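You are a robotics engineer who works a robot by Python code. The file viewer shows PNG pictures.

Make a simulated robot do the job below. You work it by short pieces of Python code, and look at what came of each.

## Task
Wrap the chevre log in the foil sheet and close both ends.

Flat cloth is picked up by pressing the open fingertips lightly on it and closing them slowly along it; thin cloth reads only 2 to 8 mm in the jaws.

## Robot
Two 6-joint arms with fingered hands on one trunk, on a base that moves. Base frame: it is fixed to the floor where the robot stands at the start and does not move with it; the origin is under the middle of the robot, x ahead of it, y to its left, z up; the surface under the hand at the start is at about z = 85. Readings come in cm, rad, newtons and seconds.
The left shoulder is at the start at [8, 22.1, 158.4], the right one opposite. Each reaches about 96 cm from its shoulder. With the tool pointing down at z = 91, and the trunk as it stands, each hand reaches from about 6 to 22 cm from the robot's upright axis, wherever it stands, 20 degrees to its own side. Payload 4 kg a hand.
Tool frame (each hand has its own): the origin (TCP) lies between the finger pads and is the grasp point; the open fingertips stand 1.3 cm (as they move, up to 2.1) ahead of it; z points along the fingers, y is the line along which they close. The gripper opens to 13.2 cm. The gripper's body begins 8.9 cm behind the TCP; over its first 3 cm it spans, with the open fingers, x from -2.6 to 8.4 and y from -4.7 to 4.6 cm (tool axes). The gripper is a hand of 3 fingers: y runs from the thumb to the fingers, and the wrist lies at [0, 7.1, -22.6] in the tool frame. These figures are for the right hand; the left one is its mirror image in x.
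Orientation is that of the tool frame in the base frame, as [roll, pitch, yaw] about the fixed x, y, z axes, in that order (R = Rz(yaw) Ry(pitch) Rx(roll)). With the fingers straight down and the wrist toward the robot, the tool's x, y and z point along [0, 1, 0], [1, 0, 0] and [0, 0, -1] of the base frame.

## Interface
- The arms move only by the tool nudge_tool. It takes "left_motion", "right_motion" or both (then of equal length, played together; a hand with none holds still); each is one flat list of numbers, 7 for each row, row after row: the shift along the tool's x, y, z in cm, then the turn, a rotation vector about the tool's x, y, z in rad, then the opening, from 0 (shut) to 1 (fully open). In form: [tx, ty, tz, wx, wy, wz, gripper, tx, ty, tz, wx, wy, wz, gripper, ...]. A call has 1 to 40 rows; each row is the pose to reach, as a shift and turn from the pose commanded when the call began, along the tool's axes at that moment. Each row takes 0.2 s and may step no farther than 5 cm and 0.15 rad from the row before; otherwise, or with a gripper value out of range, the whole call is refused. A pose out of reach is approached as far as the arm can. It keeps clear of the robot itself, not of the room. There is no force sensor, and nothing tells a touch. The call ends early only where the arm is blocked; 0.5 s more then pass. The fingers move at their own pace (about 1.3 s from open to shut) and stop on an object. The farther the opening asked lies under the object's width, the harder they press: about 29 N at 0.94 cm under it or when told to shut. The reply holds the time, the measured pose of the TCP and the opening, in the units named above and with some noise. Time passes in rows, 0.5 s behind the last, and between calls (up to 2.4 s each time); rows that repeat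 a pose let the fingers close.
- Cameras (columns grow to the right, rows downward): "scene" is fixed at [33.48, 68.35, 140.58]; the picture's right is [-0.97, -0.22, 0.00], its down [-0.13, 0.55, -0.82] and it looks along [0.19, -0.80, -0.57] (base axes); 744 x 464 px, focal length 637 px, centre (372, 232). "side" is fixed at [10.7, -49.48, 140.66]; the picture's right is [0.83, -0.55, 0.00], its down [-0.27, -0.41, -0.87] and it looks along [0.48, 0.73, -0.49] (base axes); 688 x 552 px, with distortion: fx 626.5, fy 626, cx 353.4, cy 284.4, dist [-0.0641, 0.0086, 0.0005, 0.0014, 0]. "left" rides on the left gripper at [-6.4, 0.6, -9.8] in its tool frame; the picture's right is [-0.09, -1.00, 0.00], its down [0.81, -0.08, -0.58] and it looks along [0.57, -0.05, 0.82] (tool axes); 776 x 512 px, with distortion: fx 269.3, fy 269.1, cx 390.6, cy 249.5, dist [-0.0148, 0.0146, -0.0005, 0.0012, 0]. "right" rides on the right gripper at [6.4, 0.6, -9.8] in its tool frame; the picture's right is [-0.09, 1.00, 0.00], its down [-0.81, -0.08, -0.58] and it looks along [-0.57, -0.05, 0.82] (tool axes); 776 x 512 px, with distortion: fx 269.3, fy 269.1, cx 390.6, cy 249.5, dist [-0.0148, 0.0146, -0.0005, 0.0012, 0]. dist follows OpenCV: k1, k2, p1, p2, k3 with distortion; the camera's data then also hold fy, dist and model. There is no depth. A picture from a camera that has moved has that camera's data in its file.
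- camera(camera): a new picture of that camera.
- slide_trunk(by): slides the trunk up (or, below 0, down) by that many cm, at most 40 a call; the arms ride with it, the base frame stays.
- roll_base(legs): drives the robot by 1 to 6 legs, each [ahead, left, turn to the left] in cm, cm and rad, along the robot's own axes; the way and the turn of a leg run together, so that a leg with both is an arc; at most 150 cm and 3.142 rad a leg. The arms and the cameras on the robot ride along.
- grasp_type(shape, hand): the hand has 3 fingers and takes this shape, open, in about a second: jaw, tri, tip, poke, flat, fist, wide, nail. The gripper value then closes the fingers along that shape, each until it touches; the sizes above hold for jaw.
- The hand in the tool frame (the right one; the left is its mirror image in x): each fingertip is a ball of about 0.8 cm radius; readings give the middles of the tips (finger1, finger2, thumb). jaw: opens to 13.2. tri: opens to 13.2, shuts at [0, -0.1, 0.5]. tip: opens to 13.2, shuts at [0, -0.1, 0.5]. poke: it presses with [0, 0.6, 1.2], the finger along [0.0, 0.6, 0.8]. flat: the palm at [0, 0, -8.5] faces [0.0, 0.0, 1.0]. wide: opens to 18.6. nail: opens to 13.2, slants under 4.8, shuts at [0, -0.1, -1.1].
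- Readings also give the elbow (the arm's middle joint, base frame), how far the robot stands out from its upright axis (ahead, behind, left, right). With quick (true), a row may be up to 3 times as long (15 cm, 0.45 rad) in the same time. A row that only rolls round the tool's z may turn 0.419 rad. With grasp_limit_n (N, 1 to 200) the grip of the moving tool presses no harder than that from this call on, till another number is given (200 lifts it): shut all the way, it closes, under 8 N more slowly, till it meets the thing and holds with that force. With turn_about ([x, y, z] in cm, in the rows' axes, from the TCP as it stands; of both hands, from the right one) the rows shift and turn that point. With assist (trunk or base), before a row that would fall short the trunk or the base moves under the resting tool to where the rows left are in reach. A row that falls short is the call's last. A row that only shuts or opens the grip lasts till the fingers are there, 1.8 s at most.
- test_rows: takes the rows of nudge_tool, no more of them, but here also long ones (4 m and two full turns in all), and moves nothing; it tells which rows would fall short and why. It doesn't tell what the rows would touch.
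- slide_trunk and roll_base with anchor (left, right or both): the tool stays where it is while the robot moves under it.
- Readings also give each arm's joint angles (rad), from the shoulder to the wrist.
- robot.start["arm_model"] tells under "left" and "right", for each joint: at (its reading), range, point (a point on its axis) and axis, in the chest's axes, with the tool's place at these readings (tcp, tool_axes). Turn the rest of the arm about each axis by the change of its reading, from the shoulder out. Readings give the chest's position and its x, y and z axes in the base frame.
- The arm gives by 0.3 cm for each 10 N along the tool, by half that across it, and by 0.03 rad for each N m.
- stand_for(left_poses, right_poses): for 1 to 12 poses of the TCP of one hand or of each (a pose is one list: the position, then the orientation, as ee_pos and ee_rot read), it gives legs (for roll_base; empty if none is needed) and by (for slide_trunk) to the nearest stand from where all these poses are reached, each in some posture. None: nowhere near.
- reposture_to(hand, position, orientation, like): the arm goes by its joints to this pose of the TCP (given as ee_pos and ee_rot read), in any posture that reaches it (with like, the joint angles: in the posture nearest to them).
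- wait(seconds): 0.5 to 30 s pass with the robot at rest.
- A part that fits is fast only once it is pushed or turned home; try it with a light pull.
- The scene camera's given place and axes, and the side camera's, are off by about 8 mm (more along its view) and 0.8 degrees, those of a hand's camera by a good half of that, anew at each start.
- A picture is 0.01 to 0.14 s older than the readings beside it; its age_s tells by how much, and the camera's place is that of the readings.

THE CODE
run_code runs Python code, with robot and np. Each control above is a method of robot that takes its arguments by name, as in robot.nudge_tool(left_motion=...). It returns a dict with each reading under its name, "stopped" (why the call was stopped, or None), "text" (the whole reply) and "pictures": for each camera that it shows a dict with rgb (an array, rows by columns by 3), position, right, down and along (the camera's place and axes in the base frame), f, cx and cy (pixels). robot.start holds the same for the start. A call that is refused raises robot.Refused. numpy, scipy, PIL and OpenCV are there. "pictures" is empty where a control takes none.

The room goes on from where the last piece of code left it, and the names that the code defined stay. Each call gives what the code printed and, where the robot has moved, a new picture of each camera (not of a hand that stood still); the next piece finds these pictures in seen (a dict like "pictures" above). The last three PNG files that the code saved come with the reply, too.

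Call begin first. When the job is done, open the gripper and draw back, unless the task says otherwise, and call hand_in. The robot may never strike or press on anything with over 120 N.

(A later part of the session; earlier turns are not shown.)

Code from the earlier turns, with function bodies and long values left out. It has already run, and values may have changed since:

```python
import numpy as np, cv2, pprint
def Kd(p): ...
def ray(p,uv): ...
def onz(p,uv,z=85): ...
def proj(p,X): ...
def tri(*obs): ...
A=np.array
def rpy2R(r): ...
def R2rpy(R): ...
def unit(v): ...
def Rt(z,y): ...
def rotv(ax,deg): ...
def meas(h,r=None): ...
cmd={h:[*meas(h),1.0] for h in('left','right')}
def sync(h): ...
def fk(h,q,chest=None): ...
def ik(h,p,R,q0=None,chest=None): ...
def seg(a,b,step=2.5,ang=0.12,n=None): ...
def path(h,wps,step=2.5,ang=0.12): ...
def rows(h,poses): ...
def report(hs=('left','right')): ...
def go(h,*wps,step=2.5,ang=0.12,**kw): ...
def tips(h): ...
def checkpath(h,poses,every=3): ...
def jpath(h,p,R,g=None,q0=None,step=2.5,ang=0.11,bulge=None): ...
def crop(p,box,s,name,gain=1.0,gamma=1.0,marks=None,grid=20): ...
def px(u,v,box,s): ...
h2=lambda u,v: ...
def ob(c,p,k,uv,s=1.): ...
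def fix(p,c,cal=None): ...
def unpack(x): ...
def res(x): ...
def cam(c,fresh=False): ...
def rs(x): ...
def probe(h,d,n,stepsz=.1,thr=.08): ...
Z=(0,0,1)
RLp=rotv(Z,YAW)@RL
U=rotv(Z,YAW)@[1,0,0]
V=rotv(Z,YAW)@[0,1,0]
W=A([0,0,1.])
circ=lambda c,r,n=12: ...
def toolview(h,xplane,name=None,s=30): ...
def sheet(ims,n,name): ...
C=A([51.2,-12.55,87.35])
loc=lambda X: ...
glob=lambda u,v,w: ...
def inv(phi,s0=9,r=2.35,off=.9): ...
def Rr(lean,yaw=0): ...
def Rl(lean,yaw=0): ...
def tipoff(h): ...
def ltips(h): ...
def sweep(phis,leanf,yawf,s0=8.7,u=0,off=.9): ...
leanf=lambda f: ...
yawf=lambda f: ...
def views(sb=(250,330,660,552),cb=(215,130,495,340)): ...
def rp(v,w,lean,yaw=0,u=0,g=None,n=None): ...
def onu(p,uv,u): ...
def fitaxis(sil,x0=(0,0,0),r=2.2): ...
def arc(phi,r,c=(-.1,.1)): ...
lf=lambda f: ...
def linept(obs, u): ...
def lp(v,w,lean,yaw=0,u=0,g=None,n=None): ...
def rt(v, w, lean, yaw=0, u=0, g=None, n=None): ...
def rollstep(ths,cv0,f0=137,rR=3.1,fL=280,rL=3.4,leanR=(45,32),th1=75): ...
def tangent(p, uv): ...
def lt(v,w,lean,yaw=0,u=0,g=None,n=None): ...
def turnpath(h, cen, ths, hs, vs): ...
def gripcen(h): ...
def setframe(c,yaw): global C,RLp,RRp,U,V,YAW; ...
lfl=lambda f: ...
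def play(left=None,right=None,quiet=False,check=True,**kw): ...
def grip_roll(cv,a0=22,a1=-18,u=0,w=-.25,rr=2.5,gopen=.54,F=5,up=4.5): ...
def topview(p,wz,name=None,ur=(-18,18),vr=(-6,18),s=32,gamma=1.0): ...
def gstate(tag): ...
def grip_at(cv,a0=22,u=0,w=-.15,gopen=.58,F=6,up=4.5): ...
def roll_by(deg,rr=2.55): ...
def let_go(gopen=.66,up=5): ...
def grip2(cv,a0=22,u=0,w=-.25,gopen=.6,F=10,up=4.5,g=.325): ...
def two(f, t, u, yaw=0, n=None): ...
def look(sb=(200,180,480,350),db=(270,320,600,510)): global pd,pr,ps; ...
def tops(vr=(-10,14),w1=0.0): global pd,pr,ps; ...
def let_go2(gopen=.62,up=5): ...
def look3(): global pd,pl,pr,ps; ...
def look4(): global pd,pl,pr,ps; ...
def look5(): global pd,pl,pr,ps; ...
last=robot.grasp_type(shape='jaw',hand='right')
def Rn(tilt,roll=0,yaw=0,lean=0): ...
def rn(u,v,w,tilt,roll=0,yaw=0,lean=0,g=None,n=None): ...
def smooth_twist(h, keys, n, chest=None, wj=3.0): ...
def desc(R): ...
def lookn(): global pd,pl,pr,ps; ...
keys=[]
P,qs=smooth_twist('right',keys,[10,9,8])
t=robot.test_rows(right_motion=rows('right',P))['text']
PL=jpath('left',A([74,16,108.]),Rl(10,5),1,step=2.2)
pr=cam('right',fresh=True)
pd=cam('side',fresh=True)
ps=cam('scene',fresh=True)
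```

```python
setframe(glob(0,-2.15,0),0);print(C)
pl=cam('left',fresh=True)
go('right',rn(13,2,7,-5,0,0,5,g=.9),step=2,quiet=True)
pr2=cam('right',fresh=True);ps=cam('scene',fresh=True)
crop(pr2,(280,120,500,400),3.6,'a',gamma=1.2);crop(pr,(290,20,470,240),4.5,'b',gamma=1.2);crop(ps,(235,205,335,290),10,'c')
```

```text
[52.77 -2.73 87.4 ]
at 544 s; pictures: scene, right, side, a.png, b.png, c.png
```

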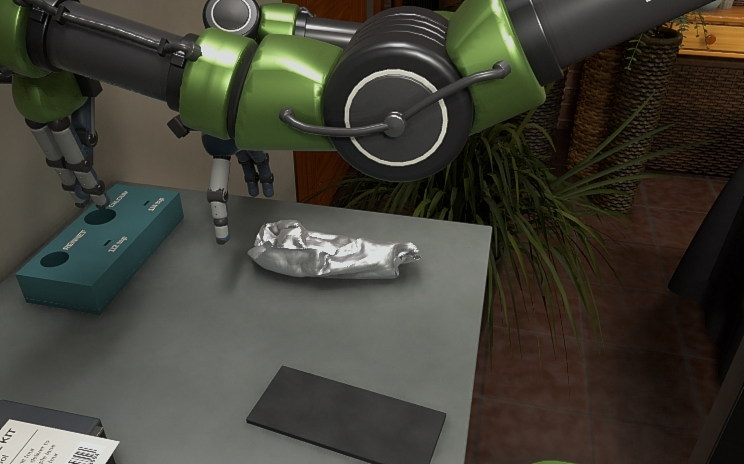

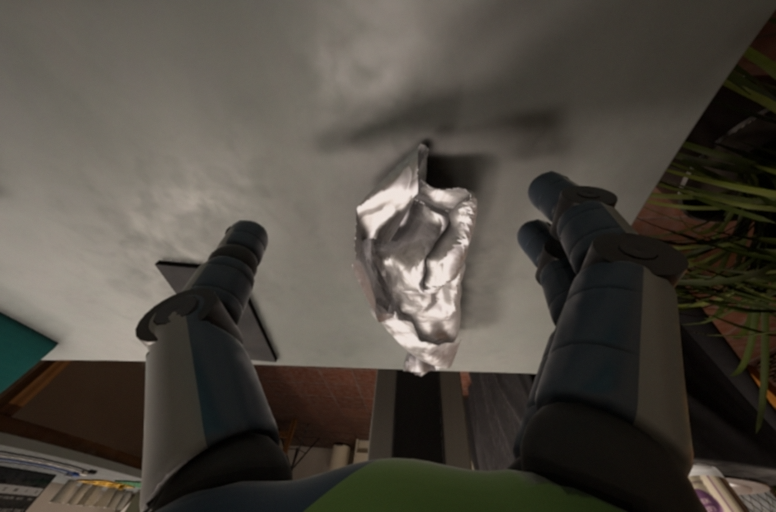

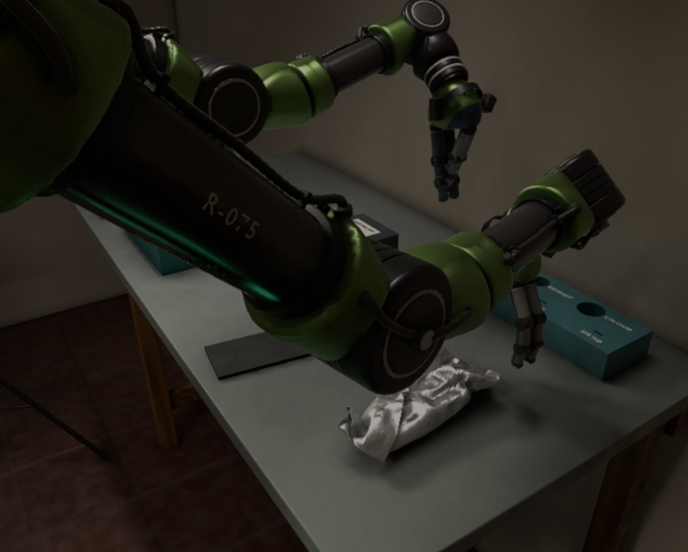

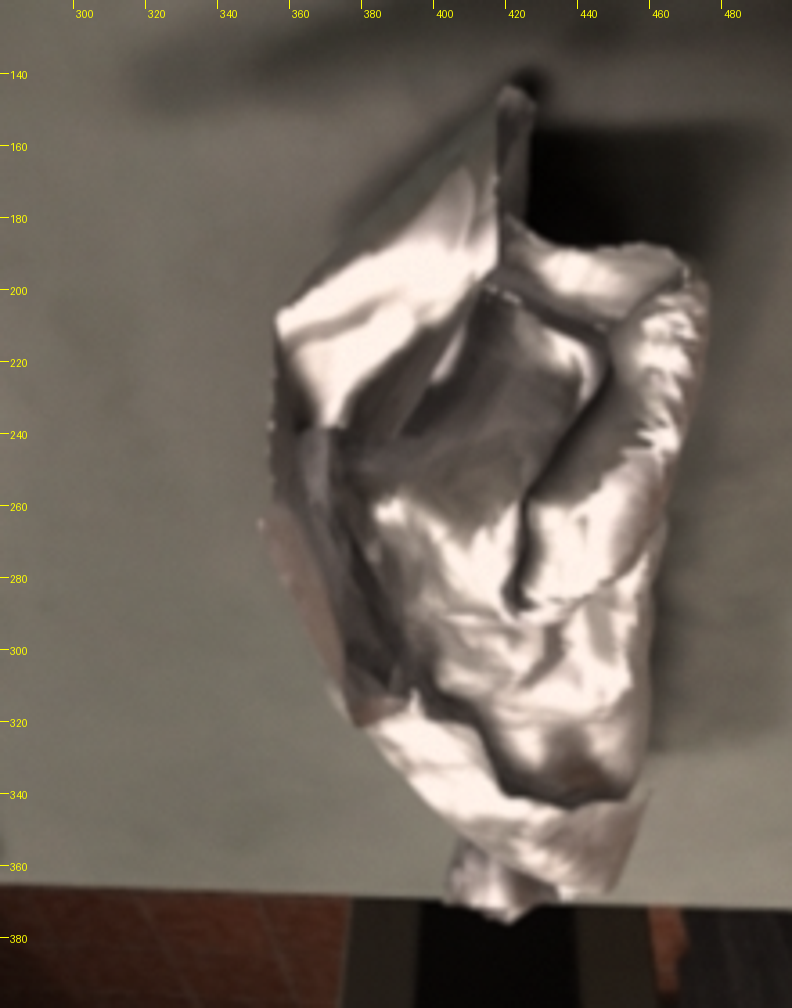

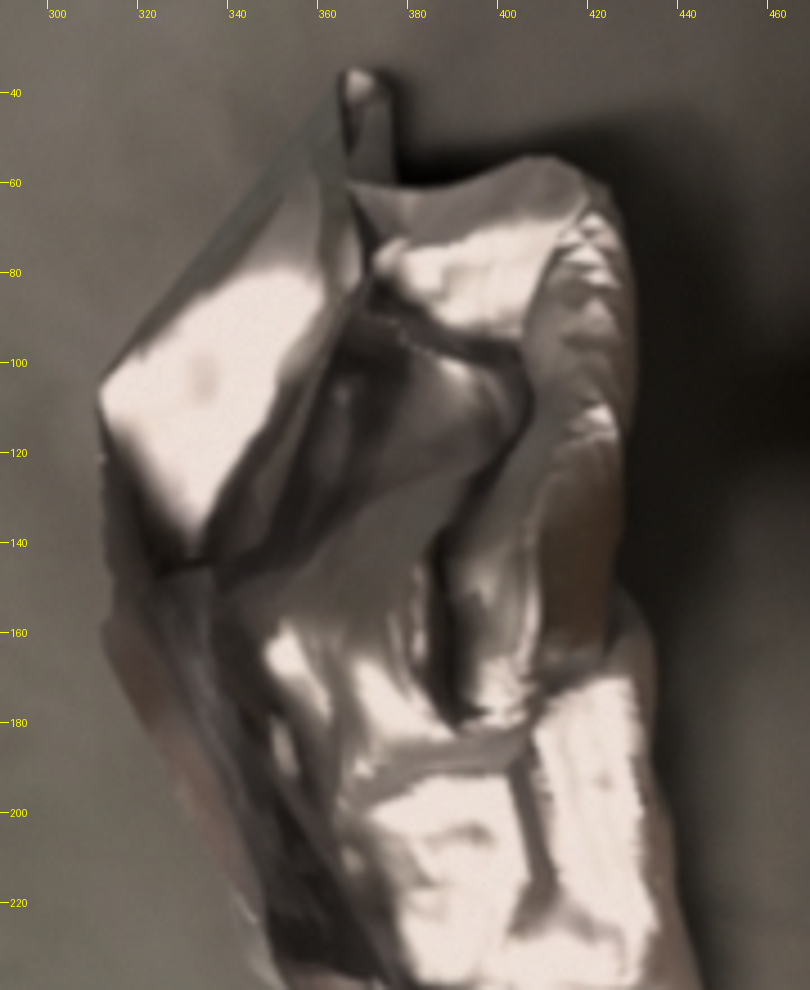

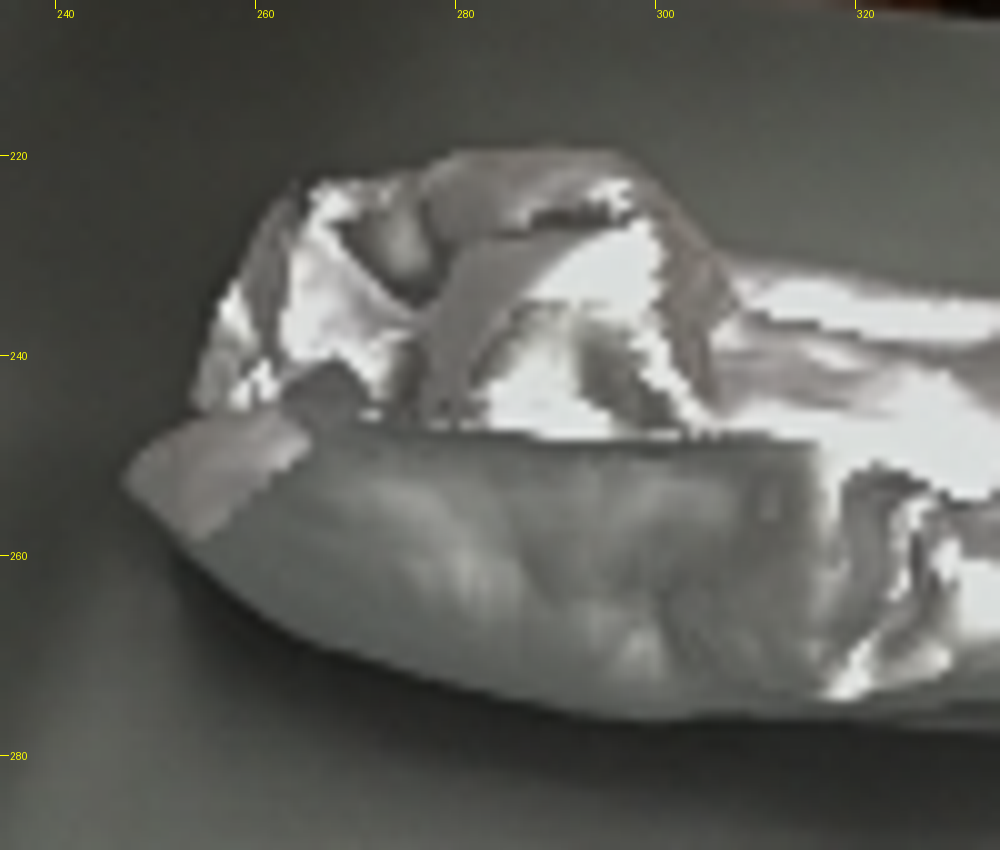

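```python
B1=(280,120);B2=(290,20);B3=(235,205)
for n,a,b,c in [('tip',(510,88),(358,72),(122,478)),('rib knee',(277,320),(100,392),(200,540)),('ear tip',(345,425),(205,560),None),('fin far',(690,258),(560,160),(320,185)),('fin near',(545,600),(500,715),(630,175)),('wall near',(360,725),(300,965),(812,445))]:
    o=[(pr2,px(*a,B1,3.6)),(pr,px(*b,B2,4.5))]
    X,r=tri(*o);print(n,loc(X),r,end=' | ')
    if c: X,r=tri(*o,(ps,px(*c,B3,10)));print(loc(X),r)
    else: print()
topview(pr,0,'c',ur=(-15,18),vr=(-8,10),s=30,gamma=1.3)
def Ln(tilt,roll=0,yaw=0,lean=0):
    return rotv(Z,yaw)@rotv(U,-lean)@rotv(V,-tilt)@RLp@rotv([0,0,1],roll)
def ln(u,v,w,tilt,roll=0,yaw=0,lean=0,g=None,n=None):
    R=Ln(tilt,roll,yaw,lean);return (glob(u,v,w)-R@A([0,0,.45]),R,g,n)
q0=None
for lean in (0,-20,-40,-55):
    p,R,_,_=rn(10.3,.8,.5,0,0,0,lean);q0,e=ik('right',p,R,q0);print('R',lean,q0,e,fk('right',q0)[2][5],fk('right',q0)[2][3])
q0=None
for lean in (20,40,60,70,80):
    p,R,_,_=rn(10.3,.8,.5,0,0,0,lean);q0,e=ik('right',p,R,q0);print('R',lean,q0,e,fk('right',q0)[2][5],fk('right',q0)[2][3])
for tilt,lean in((30,10),(40,10),(40,0),(30,-10)):
    p,R,_,_=ln(-1,.3,-.2,tilt,0,0,lean);q0,e=ik('left',p,R);print('L',tilt,lean,q0,e,fk('left',q0)[2][5],fk('left',q0)[2][3])
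```

```text
tip [14.06  0.67 -1.72] [0.07, 0.07] | [14.11  0.66 -1.36] [0.11, 0.1, 0.04]
rib knee [11.03  5.14  1.09] [0.03, 0.03] | [11.04  5.09  1.23] [0.08, 0.02, 0.07]
ear tip [8.43 4.29 1.04] [0.06, 0.06] | 
fin far [12.46 -1.99  2.07] [0.09, 0.09] | [12.23 -2.13  2.05] [0.2, 0.3, 0.47]
fin near [5.88 0.18 3.52] [0.09, 0.09] | [6.35 0.09 4.4 ] [0.39, 0.13, 0.29]
wall near [2.57 4.18 4.18] [0.12, 0.12] | [2.31 4.31 3.82] [0.18, 0.15, 0.13]
R 0 [-0.23  0.53  0.    1.09  0.68 -1.46  1.78] 0.0 [ 63.08  -9.   110.91] [ 29.65 -16.91 113.03]
R -20 [-0.37  0.62  0.    0.97  0.33 -1.47  1.93] 0.0 [ 63.08  -0.71 111.94] [ 31.12 -13.08 115.06]
R -40 [-0.49  0.8   0.    0.59  0.   -1.39  2.06] 0.0 [ 63.08   7.44 110.07] [ 34.03  -8.1  120.01]
R -55 [-0.56  0.96  0.    0.21 -0.22 -1.25  2.19] 1.71 [ 61.11  11.49 108.03] [ 35.77  -4.5  124.94]
R 20 [-0.1   0.5   0.    1.03  1.05 -1.46  1.58] 0.0 [ 63.08 -16.45 107.1 ] [ 29.25 -19.88 112.4 ]
R 40 [ 0.    0.56  0.    0.75  1.4  -1.53  1.31] 0.0 [ 63.08 -22.14 100.98] [ 31.09 -22.08 113.66]
R 60 [ 0.06  0.73  0.    0.21  1.67 -1.66  0.94] 1.61 [ 61.23 -25.09  94.92] [ 35.83 -23.63 118.09]
R 70 [ 0.07  0.69  0.    0.21  1.79 -1.71  0.91] 3.47 [ 59.26 -25.56  92.88] [ 34.8  -23.87 117.02]
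R 80 [ 0.07  0.66  0.    0.21  1.91 -1.76  0.89] 5.4 [ 57.34 -25.6   91.  ] [ 33.8  -23.89 116.04]
L 30 10 [-0.41 -0.08  0.    1.76  0.72 -0.94  1.62] 0.0 [ 40.28   8.   105.61] [  8.75  21.8  105.77]
L 40 10 [-0.46 -0.15  0.    1.76  0.72 -0.72  1.5 ] 0.0 [ 36.99   7.6  103.34] [  6.3   22.98 105.81]
L 40 0 [-0.54 -0.12  0.    1.77  0.43 -0.79  1.69] 0.0 [ 36.99   4.64 104.84] [  7.53  22.41 105.76]
L 30 -10 [-0.58  0.01  0.    1.73  0.26 -1.09  1.87] 0.0 [ 40.28   1.07 108.06] [ 11.5   19.84 105.99]
at 544 s; pictures: c.png
```

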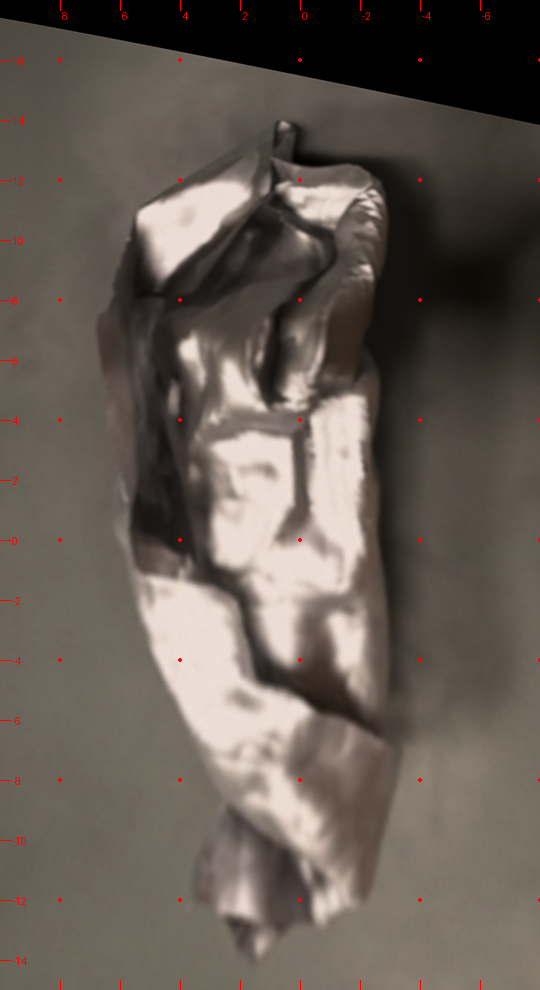

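```python
go('right',rn(12,-6,14,0,0,0,12,g=.9),step=2,quiet=True)
last=robot.slide_trunk(by=-6,anchor='both');print(last['stopped'],last['chest position'],last['right_ee_pos'],cmd['right'][0],last['left_ee_pos'],cmd['left'][0])
last=robot.grasp_type(shape='jaw',hand='left');cmd['left'][2]=1
wl=ln(-5,3,9,32,0,0,2,g=.8)
PL=jpath('left',wl[0],wl[1],.8,step=2.2);checkpath('left',PL,3)
```

```text
None [0.55, 0.05, 137.72] [64.93, -8.7, 101.75] [ 64.77  -8.82 101.84] [74.15, 16.03, 108.01] [ 74.  16. 108.]
0 [ 73.51  14.56 106.49] [ 0.05  0.93  0.    1.03  0.9  -1.85  1.82] 0.0
3 [ 71.38  10.51 102.41] [-0.03  0.77  0.    1.22  0.83 -1.78  1.84] 0.0
6 [68.37  6.97 99.11] [-0.11  0.62  0.    1.4   0.76 -1.7   1.86] 0.0
9 [64.61  4.09 96.71] [-0.19  0.47  0.    1.58  0.69 -1.63  1.87] 0.0
12 [60.3   1.97 95.3 ] [-0.27  0.31  0.    1.76  0.62 -1.56  1.89] 0.0
15 [55.62  0.66 94.93] [-0.34  0.16  0.    1.94  0.55 -1.48  1.9 ] 0.0
18 [50.77  0.17 95.67] [-0.42  0.01  0.    2.12  0.48 -1.41  1.92] 0.0
20 [47.53  0.28 96.78] [-0.47 -0.09  0.    2.24  0.43 -1.36  1.93] 0.0
at 548 s; pictures: scene, right, left, side
```

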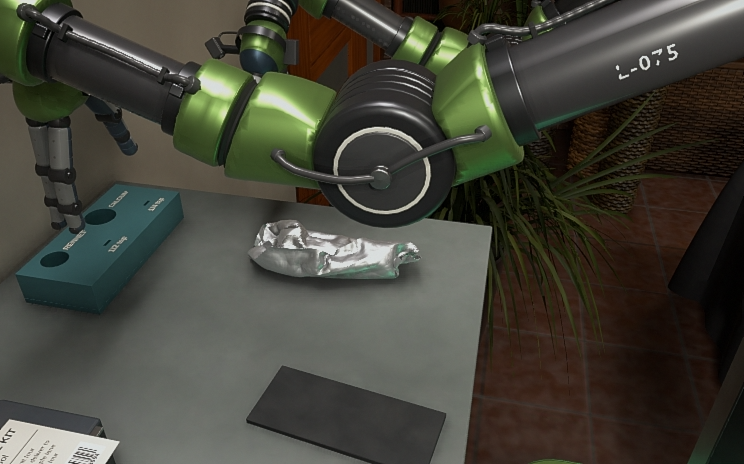

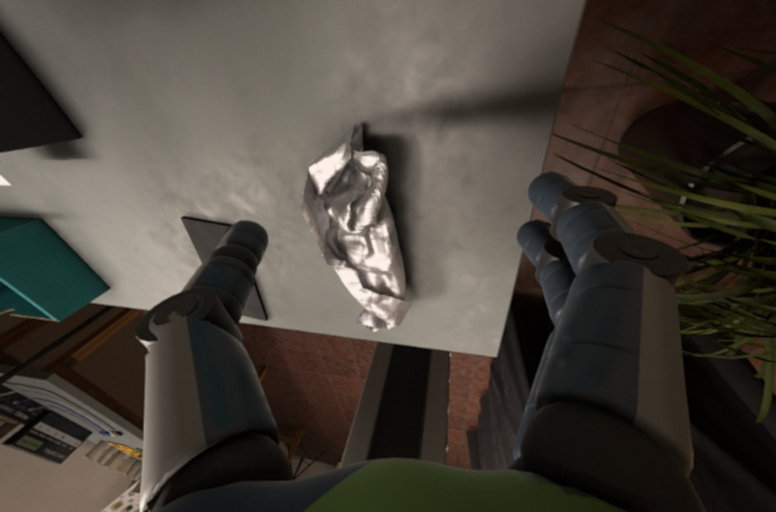

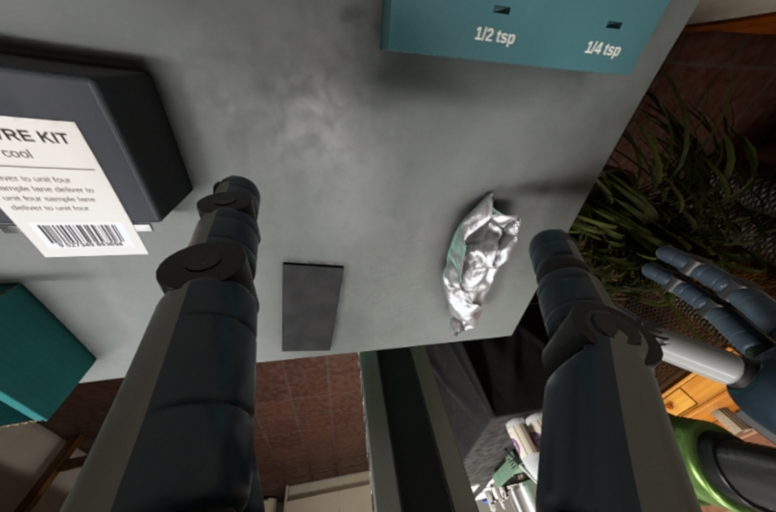

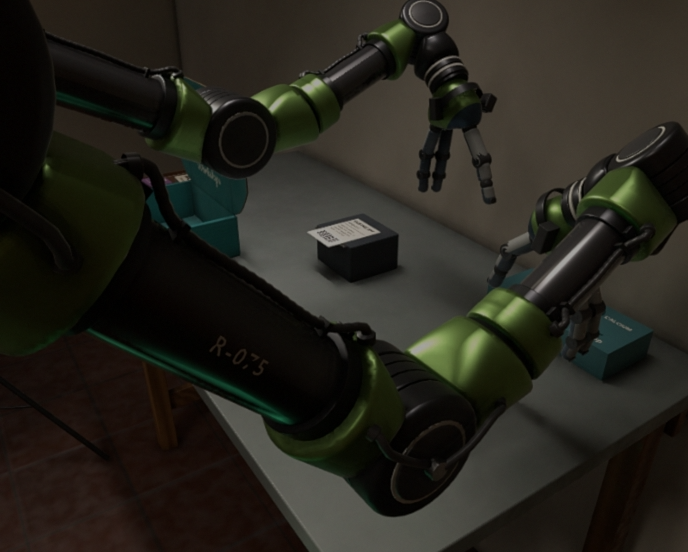

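```python
wl=ln(-5,15,11,30,0,0,5,g=.8)
PL=jpath('left',wl[0],wl[1],.8,step=2.2);checkpath('left',PL,5);play(left=PL,quiet=True)
go('left',ln(-4.5,1.7,7,32,0,0,0,g=.78),step=1.5,quiet=True,grasp_limit_n=10)
go('left',ln(-.5,1.7,0,32,0,0,-4),step=.9,quiet=True);print(ltips('left'))
go('left',ln(-.5,.7,-.1,32,0,0,-6,g=.56,n=6),ln(-.5,0,-.25,32,0,0,-6,g=.42,n=5),quiet=True);print(ltips('left'),last['left_finger_gap'])
go('left',(None,None,.32,1),(None,None,.32,4),quiet=True);print(ltips('left'),last['left_finger_gap'])
pl=cam('left',fresh=True);pr=cam('right',fresh=True)
crop(pl,(220,0,560,380),2.6,'a',gamma=1.1);crop(pr,(270,100,450,350),4,'b',gamma=1.1)
```

```text
0 [ 73.34  15.64 106.42] [ 0.07  0.92  0.    1.05  0.92 -1.86  1.81] 0.0
5 [ 68.26  13.98 100.08] [ 0.04  0.6   0.    1.44  0.87 -1.79  1.78] 0.0
10 [60.68 12.8  96.91] [ 0.01  0.3   0.    1.82  0.82 -1.71  1.75] 0.0
15 [51.47 12.3  97.46] [-0.03 -0.01  0.    2.2   0.77 -1.64  1.72] 0.0
17 [47.55 12.3  98.79] [-0.04 -0.13  0.    2.35  0.75 -1.61  1.71] 0.0
[[ 0.51  7.69  0.98]
 [-1.47  7.77 -0.38]
 [-0.56 -4.28 -0.41]]
[[ 0.56  3.24  0.57]
 [-1.57  3.03 -0.73]
 [-0.65 -3.15 -0.59]] 4.89
[[ 0.47  3.15  0.6 ]
 [-1.47  3.03 -0.83]
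 [-0.66 -3.14 -0.59]] 4.6
at 562 s; pictures: scene, left, side, a.png, b.png
```

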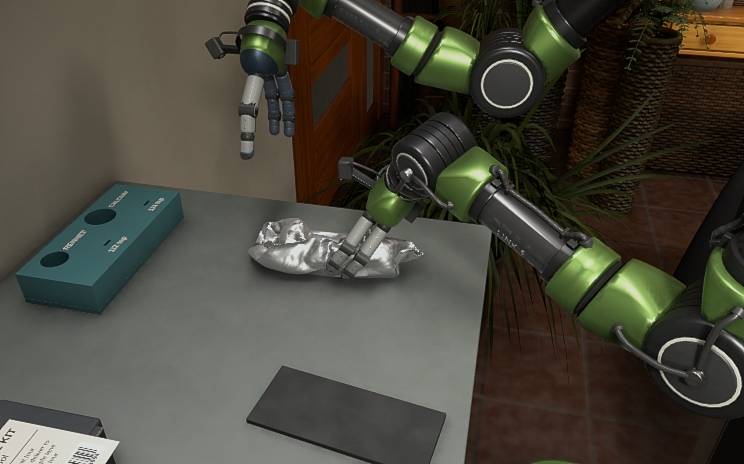

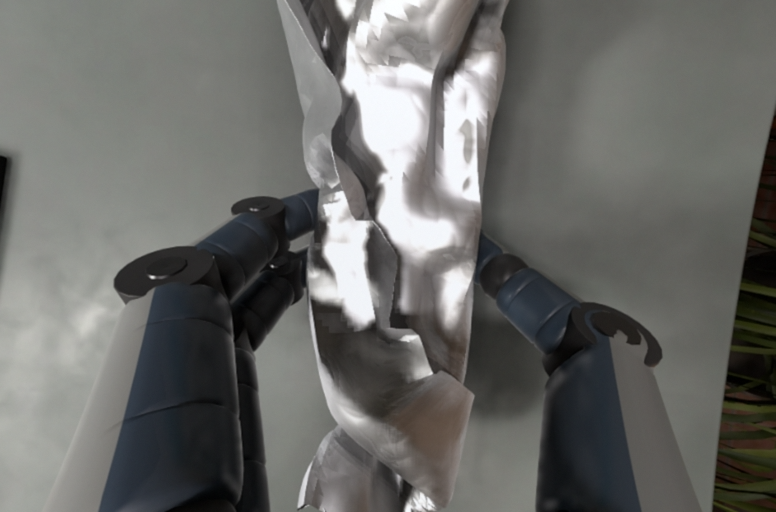

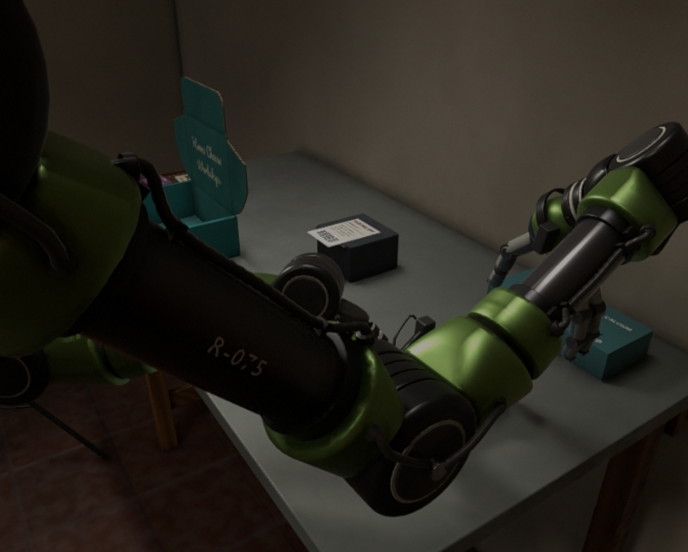

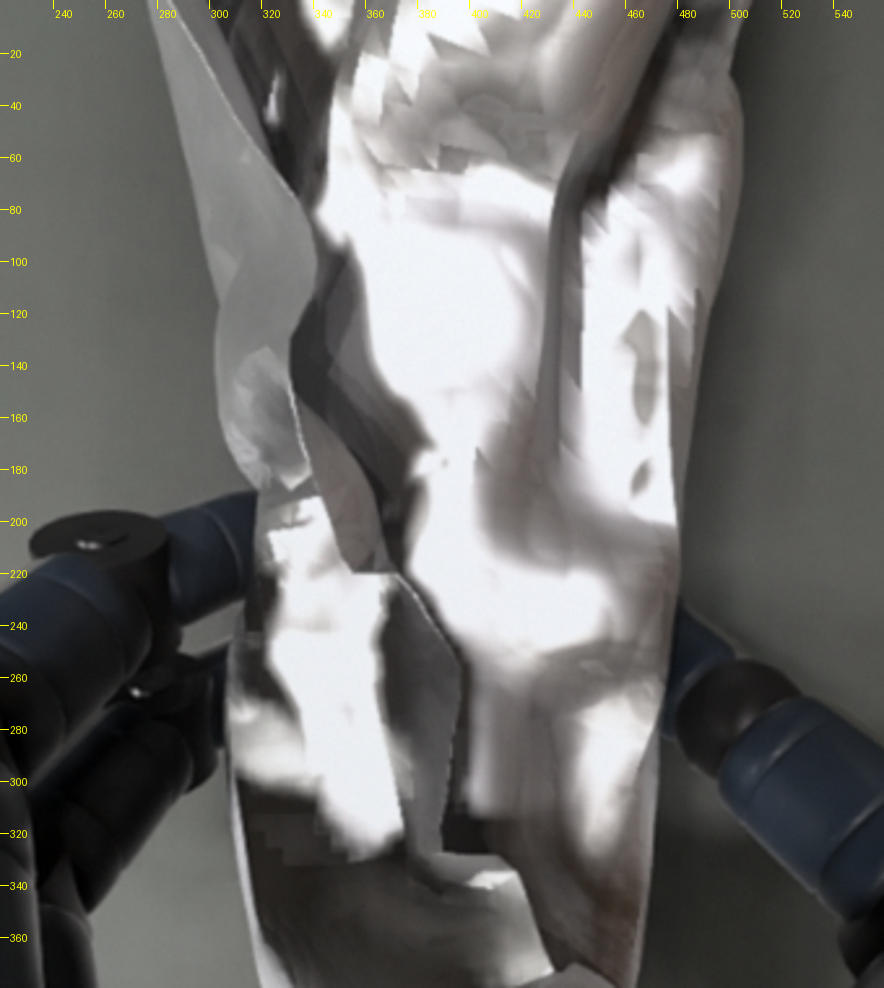

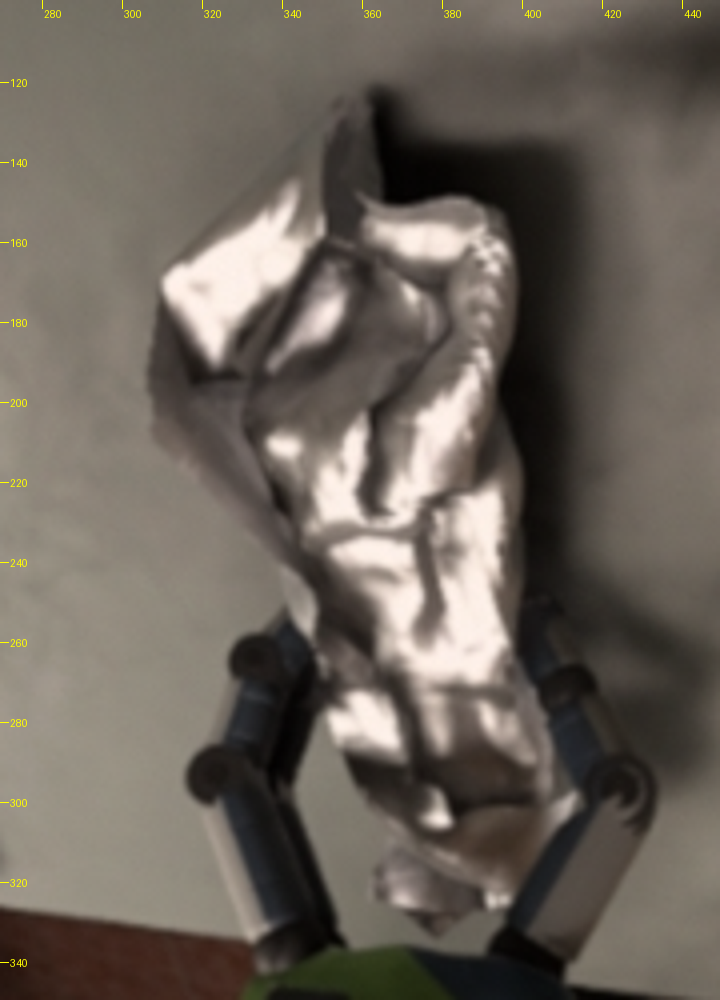

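```python
uu=10.0
go('right',two((-4.2,7),(7.4,7),uu),step=1.5,quiet=True,grasp_limit_n=7)
go('right',two((-4.2,.2),(7.4,.3),uu),step=.9,quiet=True);gstate('down')
go('right',two((-3.0,.2),(4.8,.4),uu,n=6),two((-1.6,.2),(2.6,.4),uu,n=6),rt(.4,.2,3,u=uu-.15,g=0,n=5),(None,None,0,4),quiet=True);gstate('shut');print(ltips('left'),last['left_finger_gap'])
def lookf():
    global pl,pd,pr,ps
    pl=cam('left',fresh=True);pd=cam('side',fresh=True);pr=cam('right',fresh=True);ps=cam('scene',fresh=True)
    crop(pr,(270,90,520,420),3,'a',gamma=1.1);crop(ps,(225,190,435,300),6,'c',gamma=1.1)
lookf()
q0=None
for lean in (20,40,60,70,80):
    p,R,_,_=rn(9.8,.4,.5,0,0,0,lean);q0,e=ik('right',p,R,q0);print('R',lean,q0,e,fk('right',q0)[2][5],fk('right',q0)[2][3])
```

```text
down gap 9.99 centre [10.09  1.75  0.11] tips [-4.03  0.07 -4.08  0.    7.56  0.18]
shut gap 0.83 centre [10.09  0.48  0.28] tips [-0.15  0.21 -0.73  0.12  1.41  0.4 ]
[[ 0.6   3.22  0.62]
 [-1.35  3.09 -0.81]
 [-0.41 -2.98 -0.5 ]] 4.58
R 20 [-0.1   0.48  0.    1.23  1.04 -1.56  1.74] 0.0 [ 62.58 -16.85 107.1 ] [ 28.34 -20.15 106.15]
R 40 [ 0.01  0.48  0.    1.04  1.4  -1.57  1.53] 0.0 [ 62.58 -22.54 100.98] [ 28.57 -22.29 106.24]
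R 60 [ 0.07  0.6   0.    0.62  1.71 -1.69  1.23] 0.0 [ 62.58 -25.79  93.28] [ 31.92 -23.75 108.78]
R 70 [ 0.08  0.75  0.    0.21  1.81 -1.8   0.99] 0.8 [ 61.65 -26.31  89.94] [ 35.94 -24.32 112.72]
R 80 [ 0.08  0.7   0.    0.21  1.94 -1.84  0.98] 2.64 [ 59.62 -26.21  87.74] [ 34.88 -24.27 111.57]
at 571 s; pictures: scene, right, side, a.png, c.png
```

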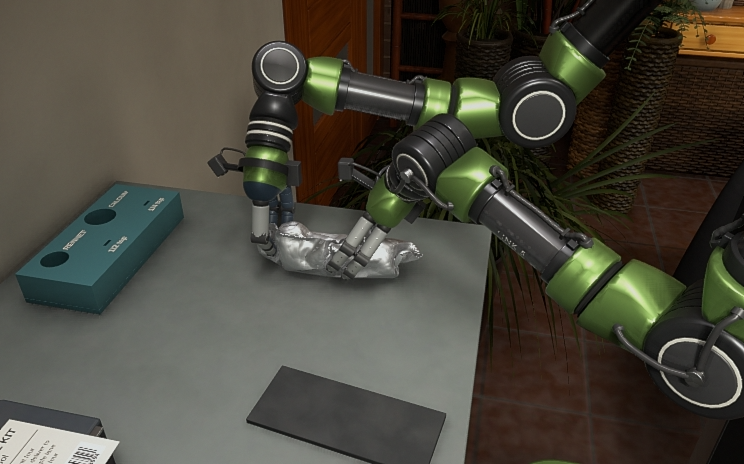

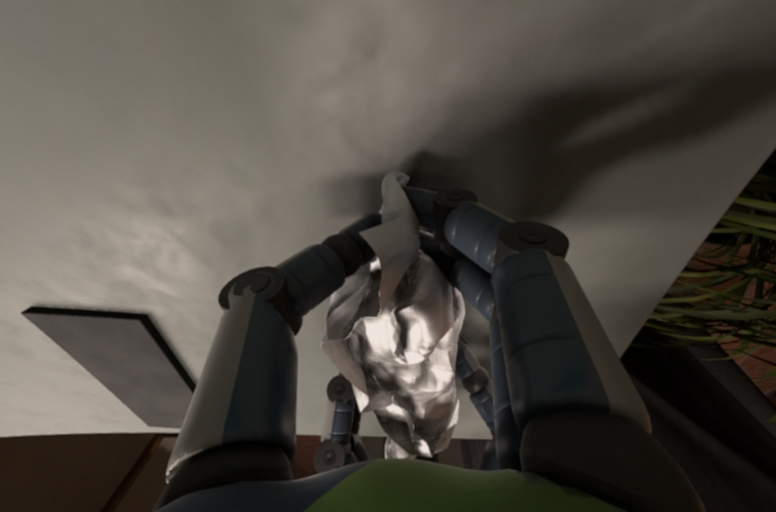

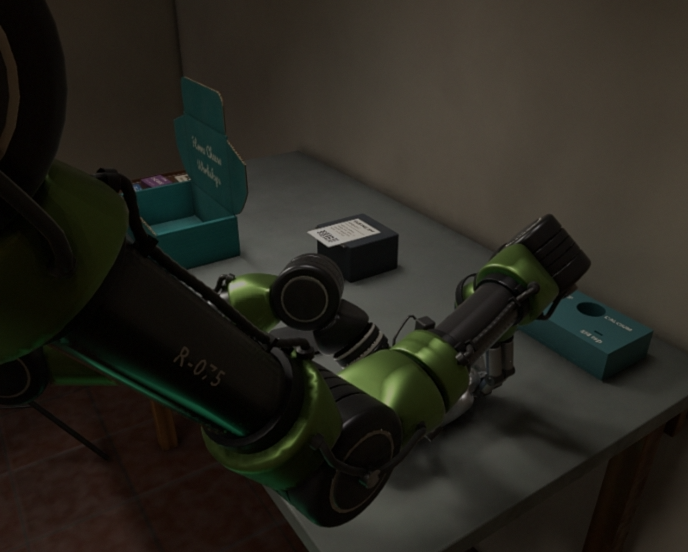

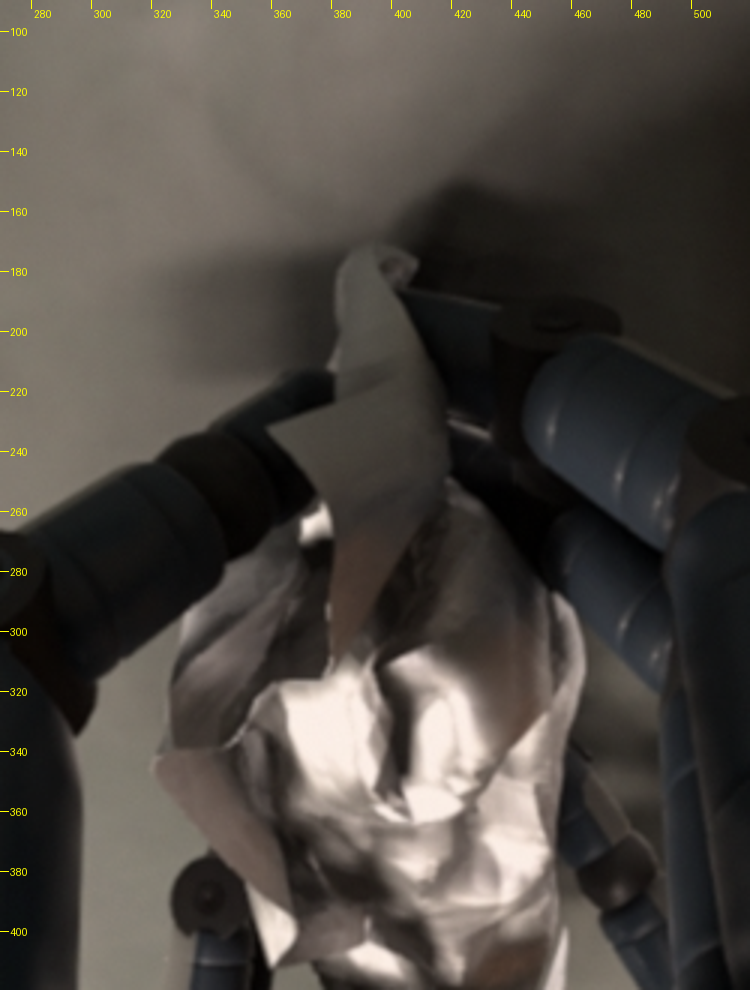

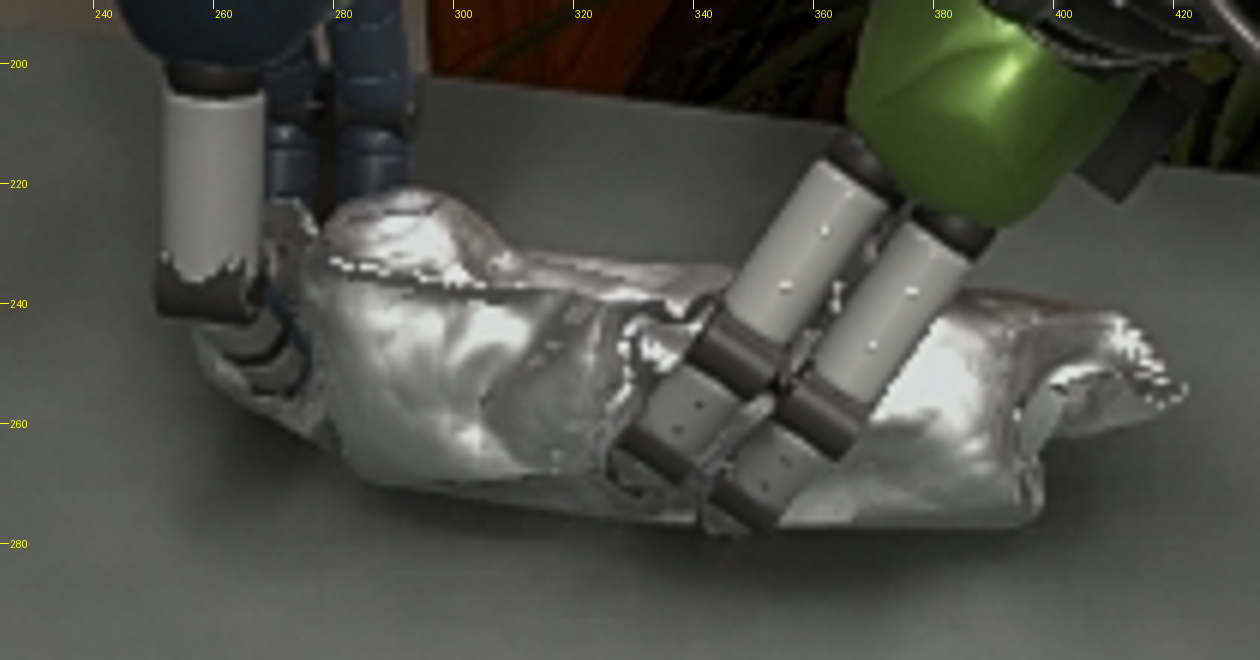

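```python
r=robot.wait(seconds=.5);last=r
print(last['t'],last['right_ee_pos'],cmd['right'][0],last['right_finger_gap'],last['left_ee_pos'],cmd['left'][0],last['left_finger_gap'])
if np.linalg.norm(A(last['right_ee_pos'])-cmd['right'][0])<.8 and last['right_finger_gap']<1.5:
    go('right',rn(9.7,.3,.4,0,0,0,30,n=8),rn(9.5,.2,.6,0,0,0,61,n=10),quiet=True)
    gstate('twist');print(ltips('left'),last['left_finger_gap'],last['right_joint angles'])
    lookf()
```

```text
571.6 [62.89, -2.22, 88.02] [62.62 -2.35 88.05] 0.67 [52.16, -2.75, 87.45] [52.03 -2.77 87.53] 4.58
twist gap 0.43 centre [ 9.99 -0.02  0.34] tips [-0.2  -0.13 -0.28 -0.46  0.2   0.98]
[[ 0.57  3.07  0.51]
 [-1.51  2.8  -0.86]
 [-0.54 -3.06 -0.72]] 4.43 [0.073, 0.571, 0.0, 0.665, 1.728, -1.703, 1.244]
at 576 s; pictures: scene, right, side, a.png, c.png
```

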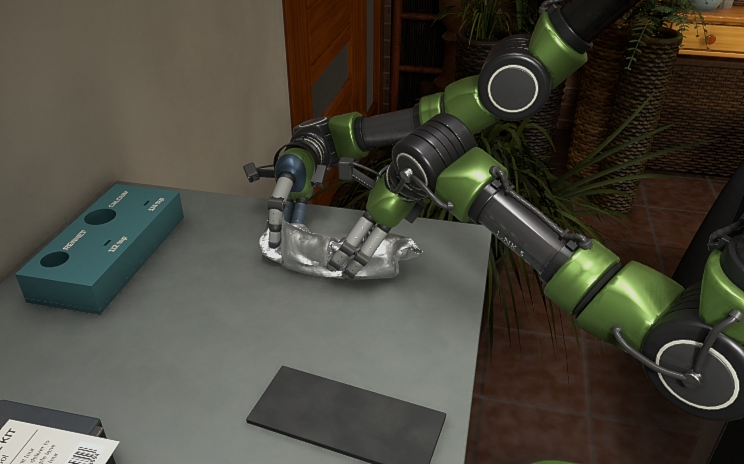

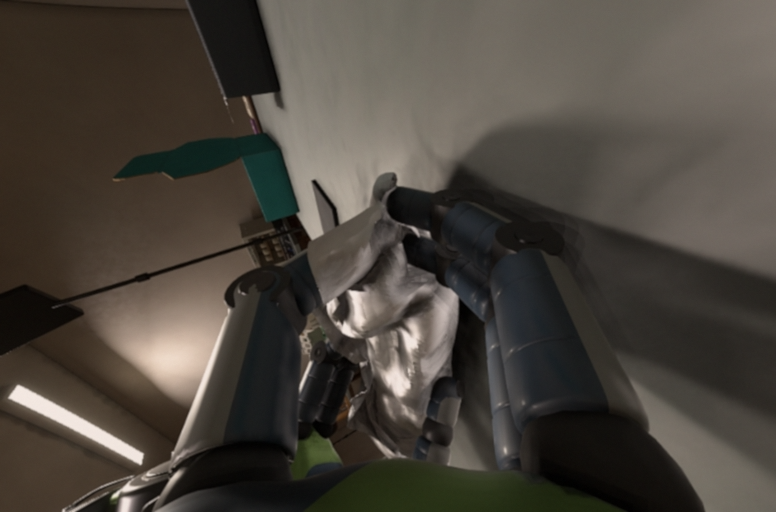

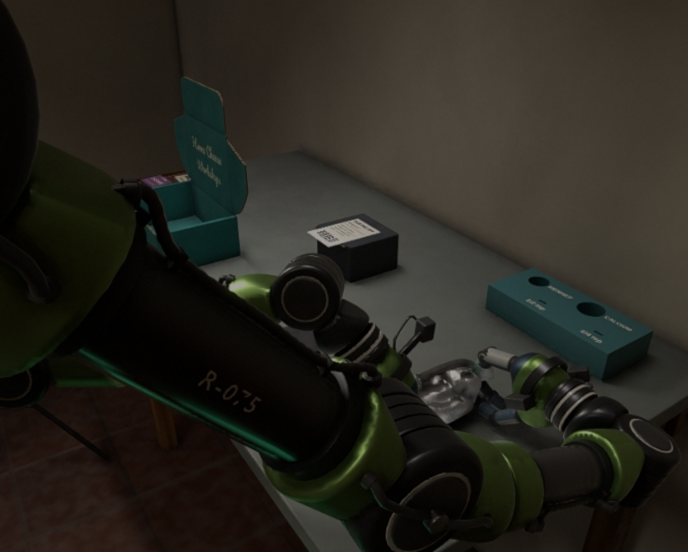

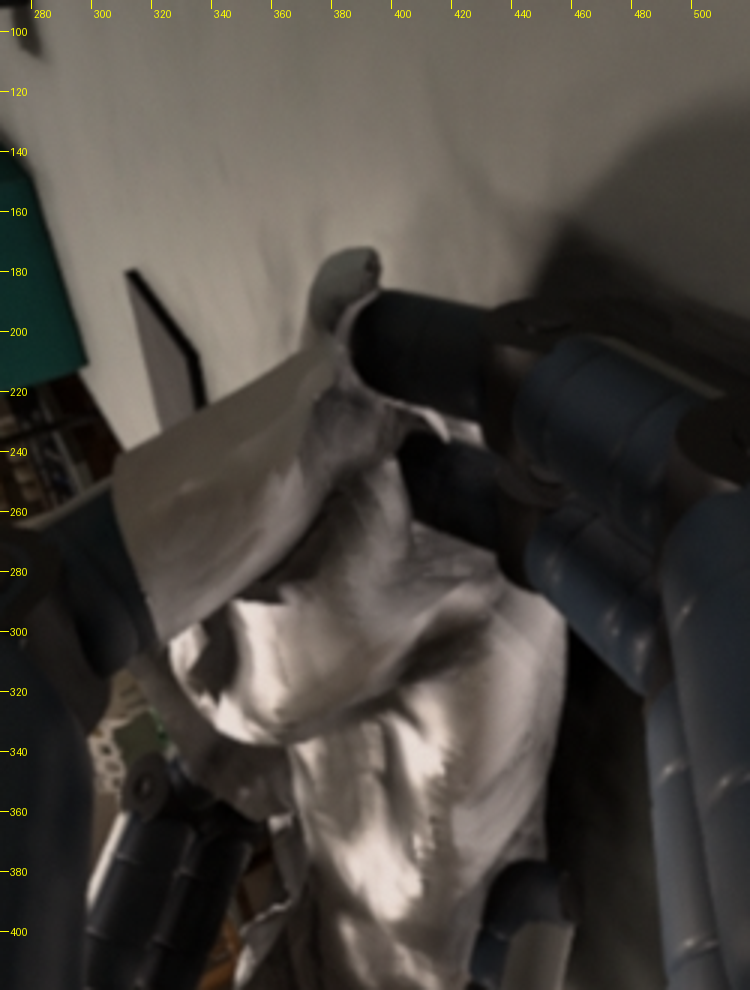

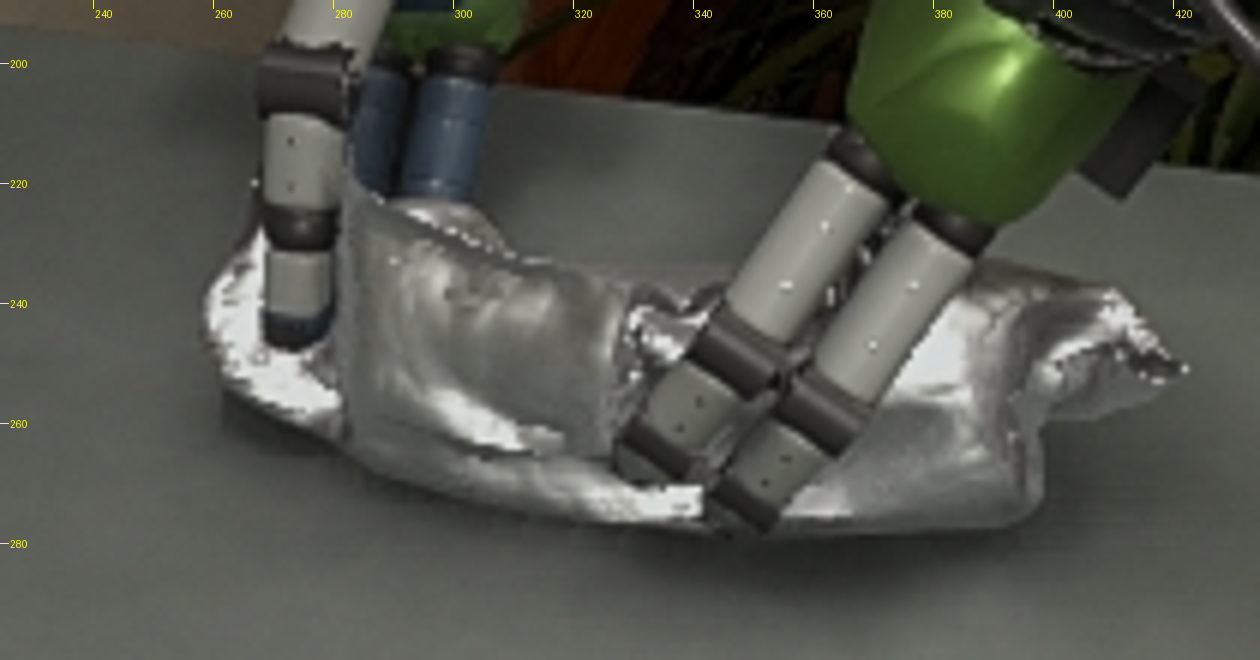

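```python
p,R,_=cmd['right']
go('right',(p+1.3*W+.3*U,None,.3,5),(None,None,None,2),quiet=True)
go('right',rn(11,-1.2,3.8,0,0,0,45,g=.45),rn(12,-1,7.5,0,0,0,20,g=.7),rn(12,.5,7.5,0,0,0,0,g=.9),step=.9,ang=.08,quiet=True)
print(ltips('left'),last['left_finger_gap'])
lookf();topview(pr,0,'b',ur=(-4,16),vr=(-8,10),s=44,gamma=1.2)
```

```text
[[ 0.65  3.17  0.55]
 [-1.44  2.95 -0.86]
 [-0.44 -3.03 -0.7 ]] 4.33
at 582 s; pictures: scene, right, side, a.png, c.png, b.png
```

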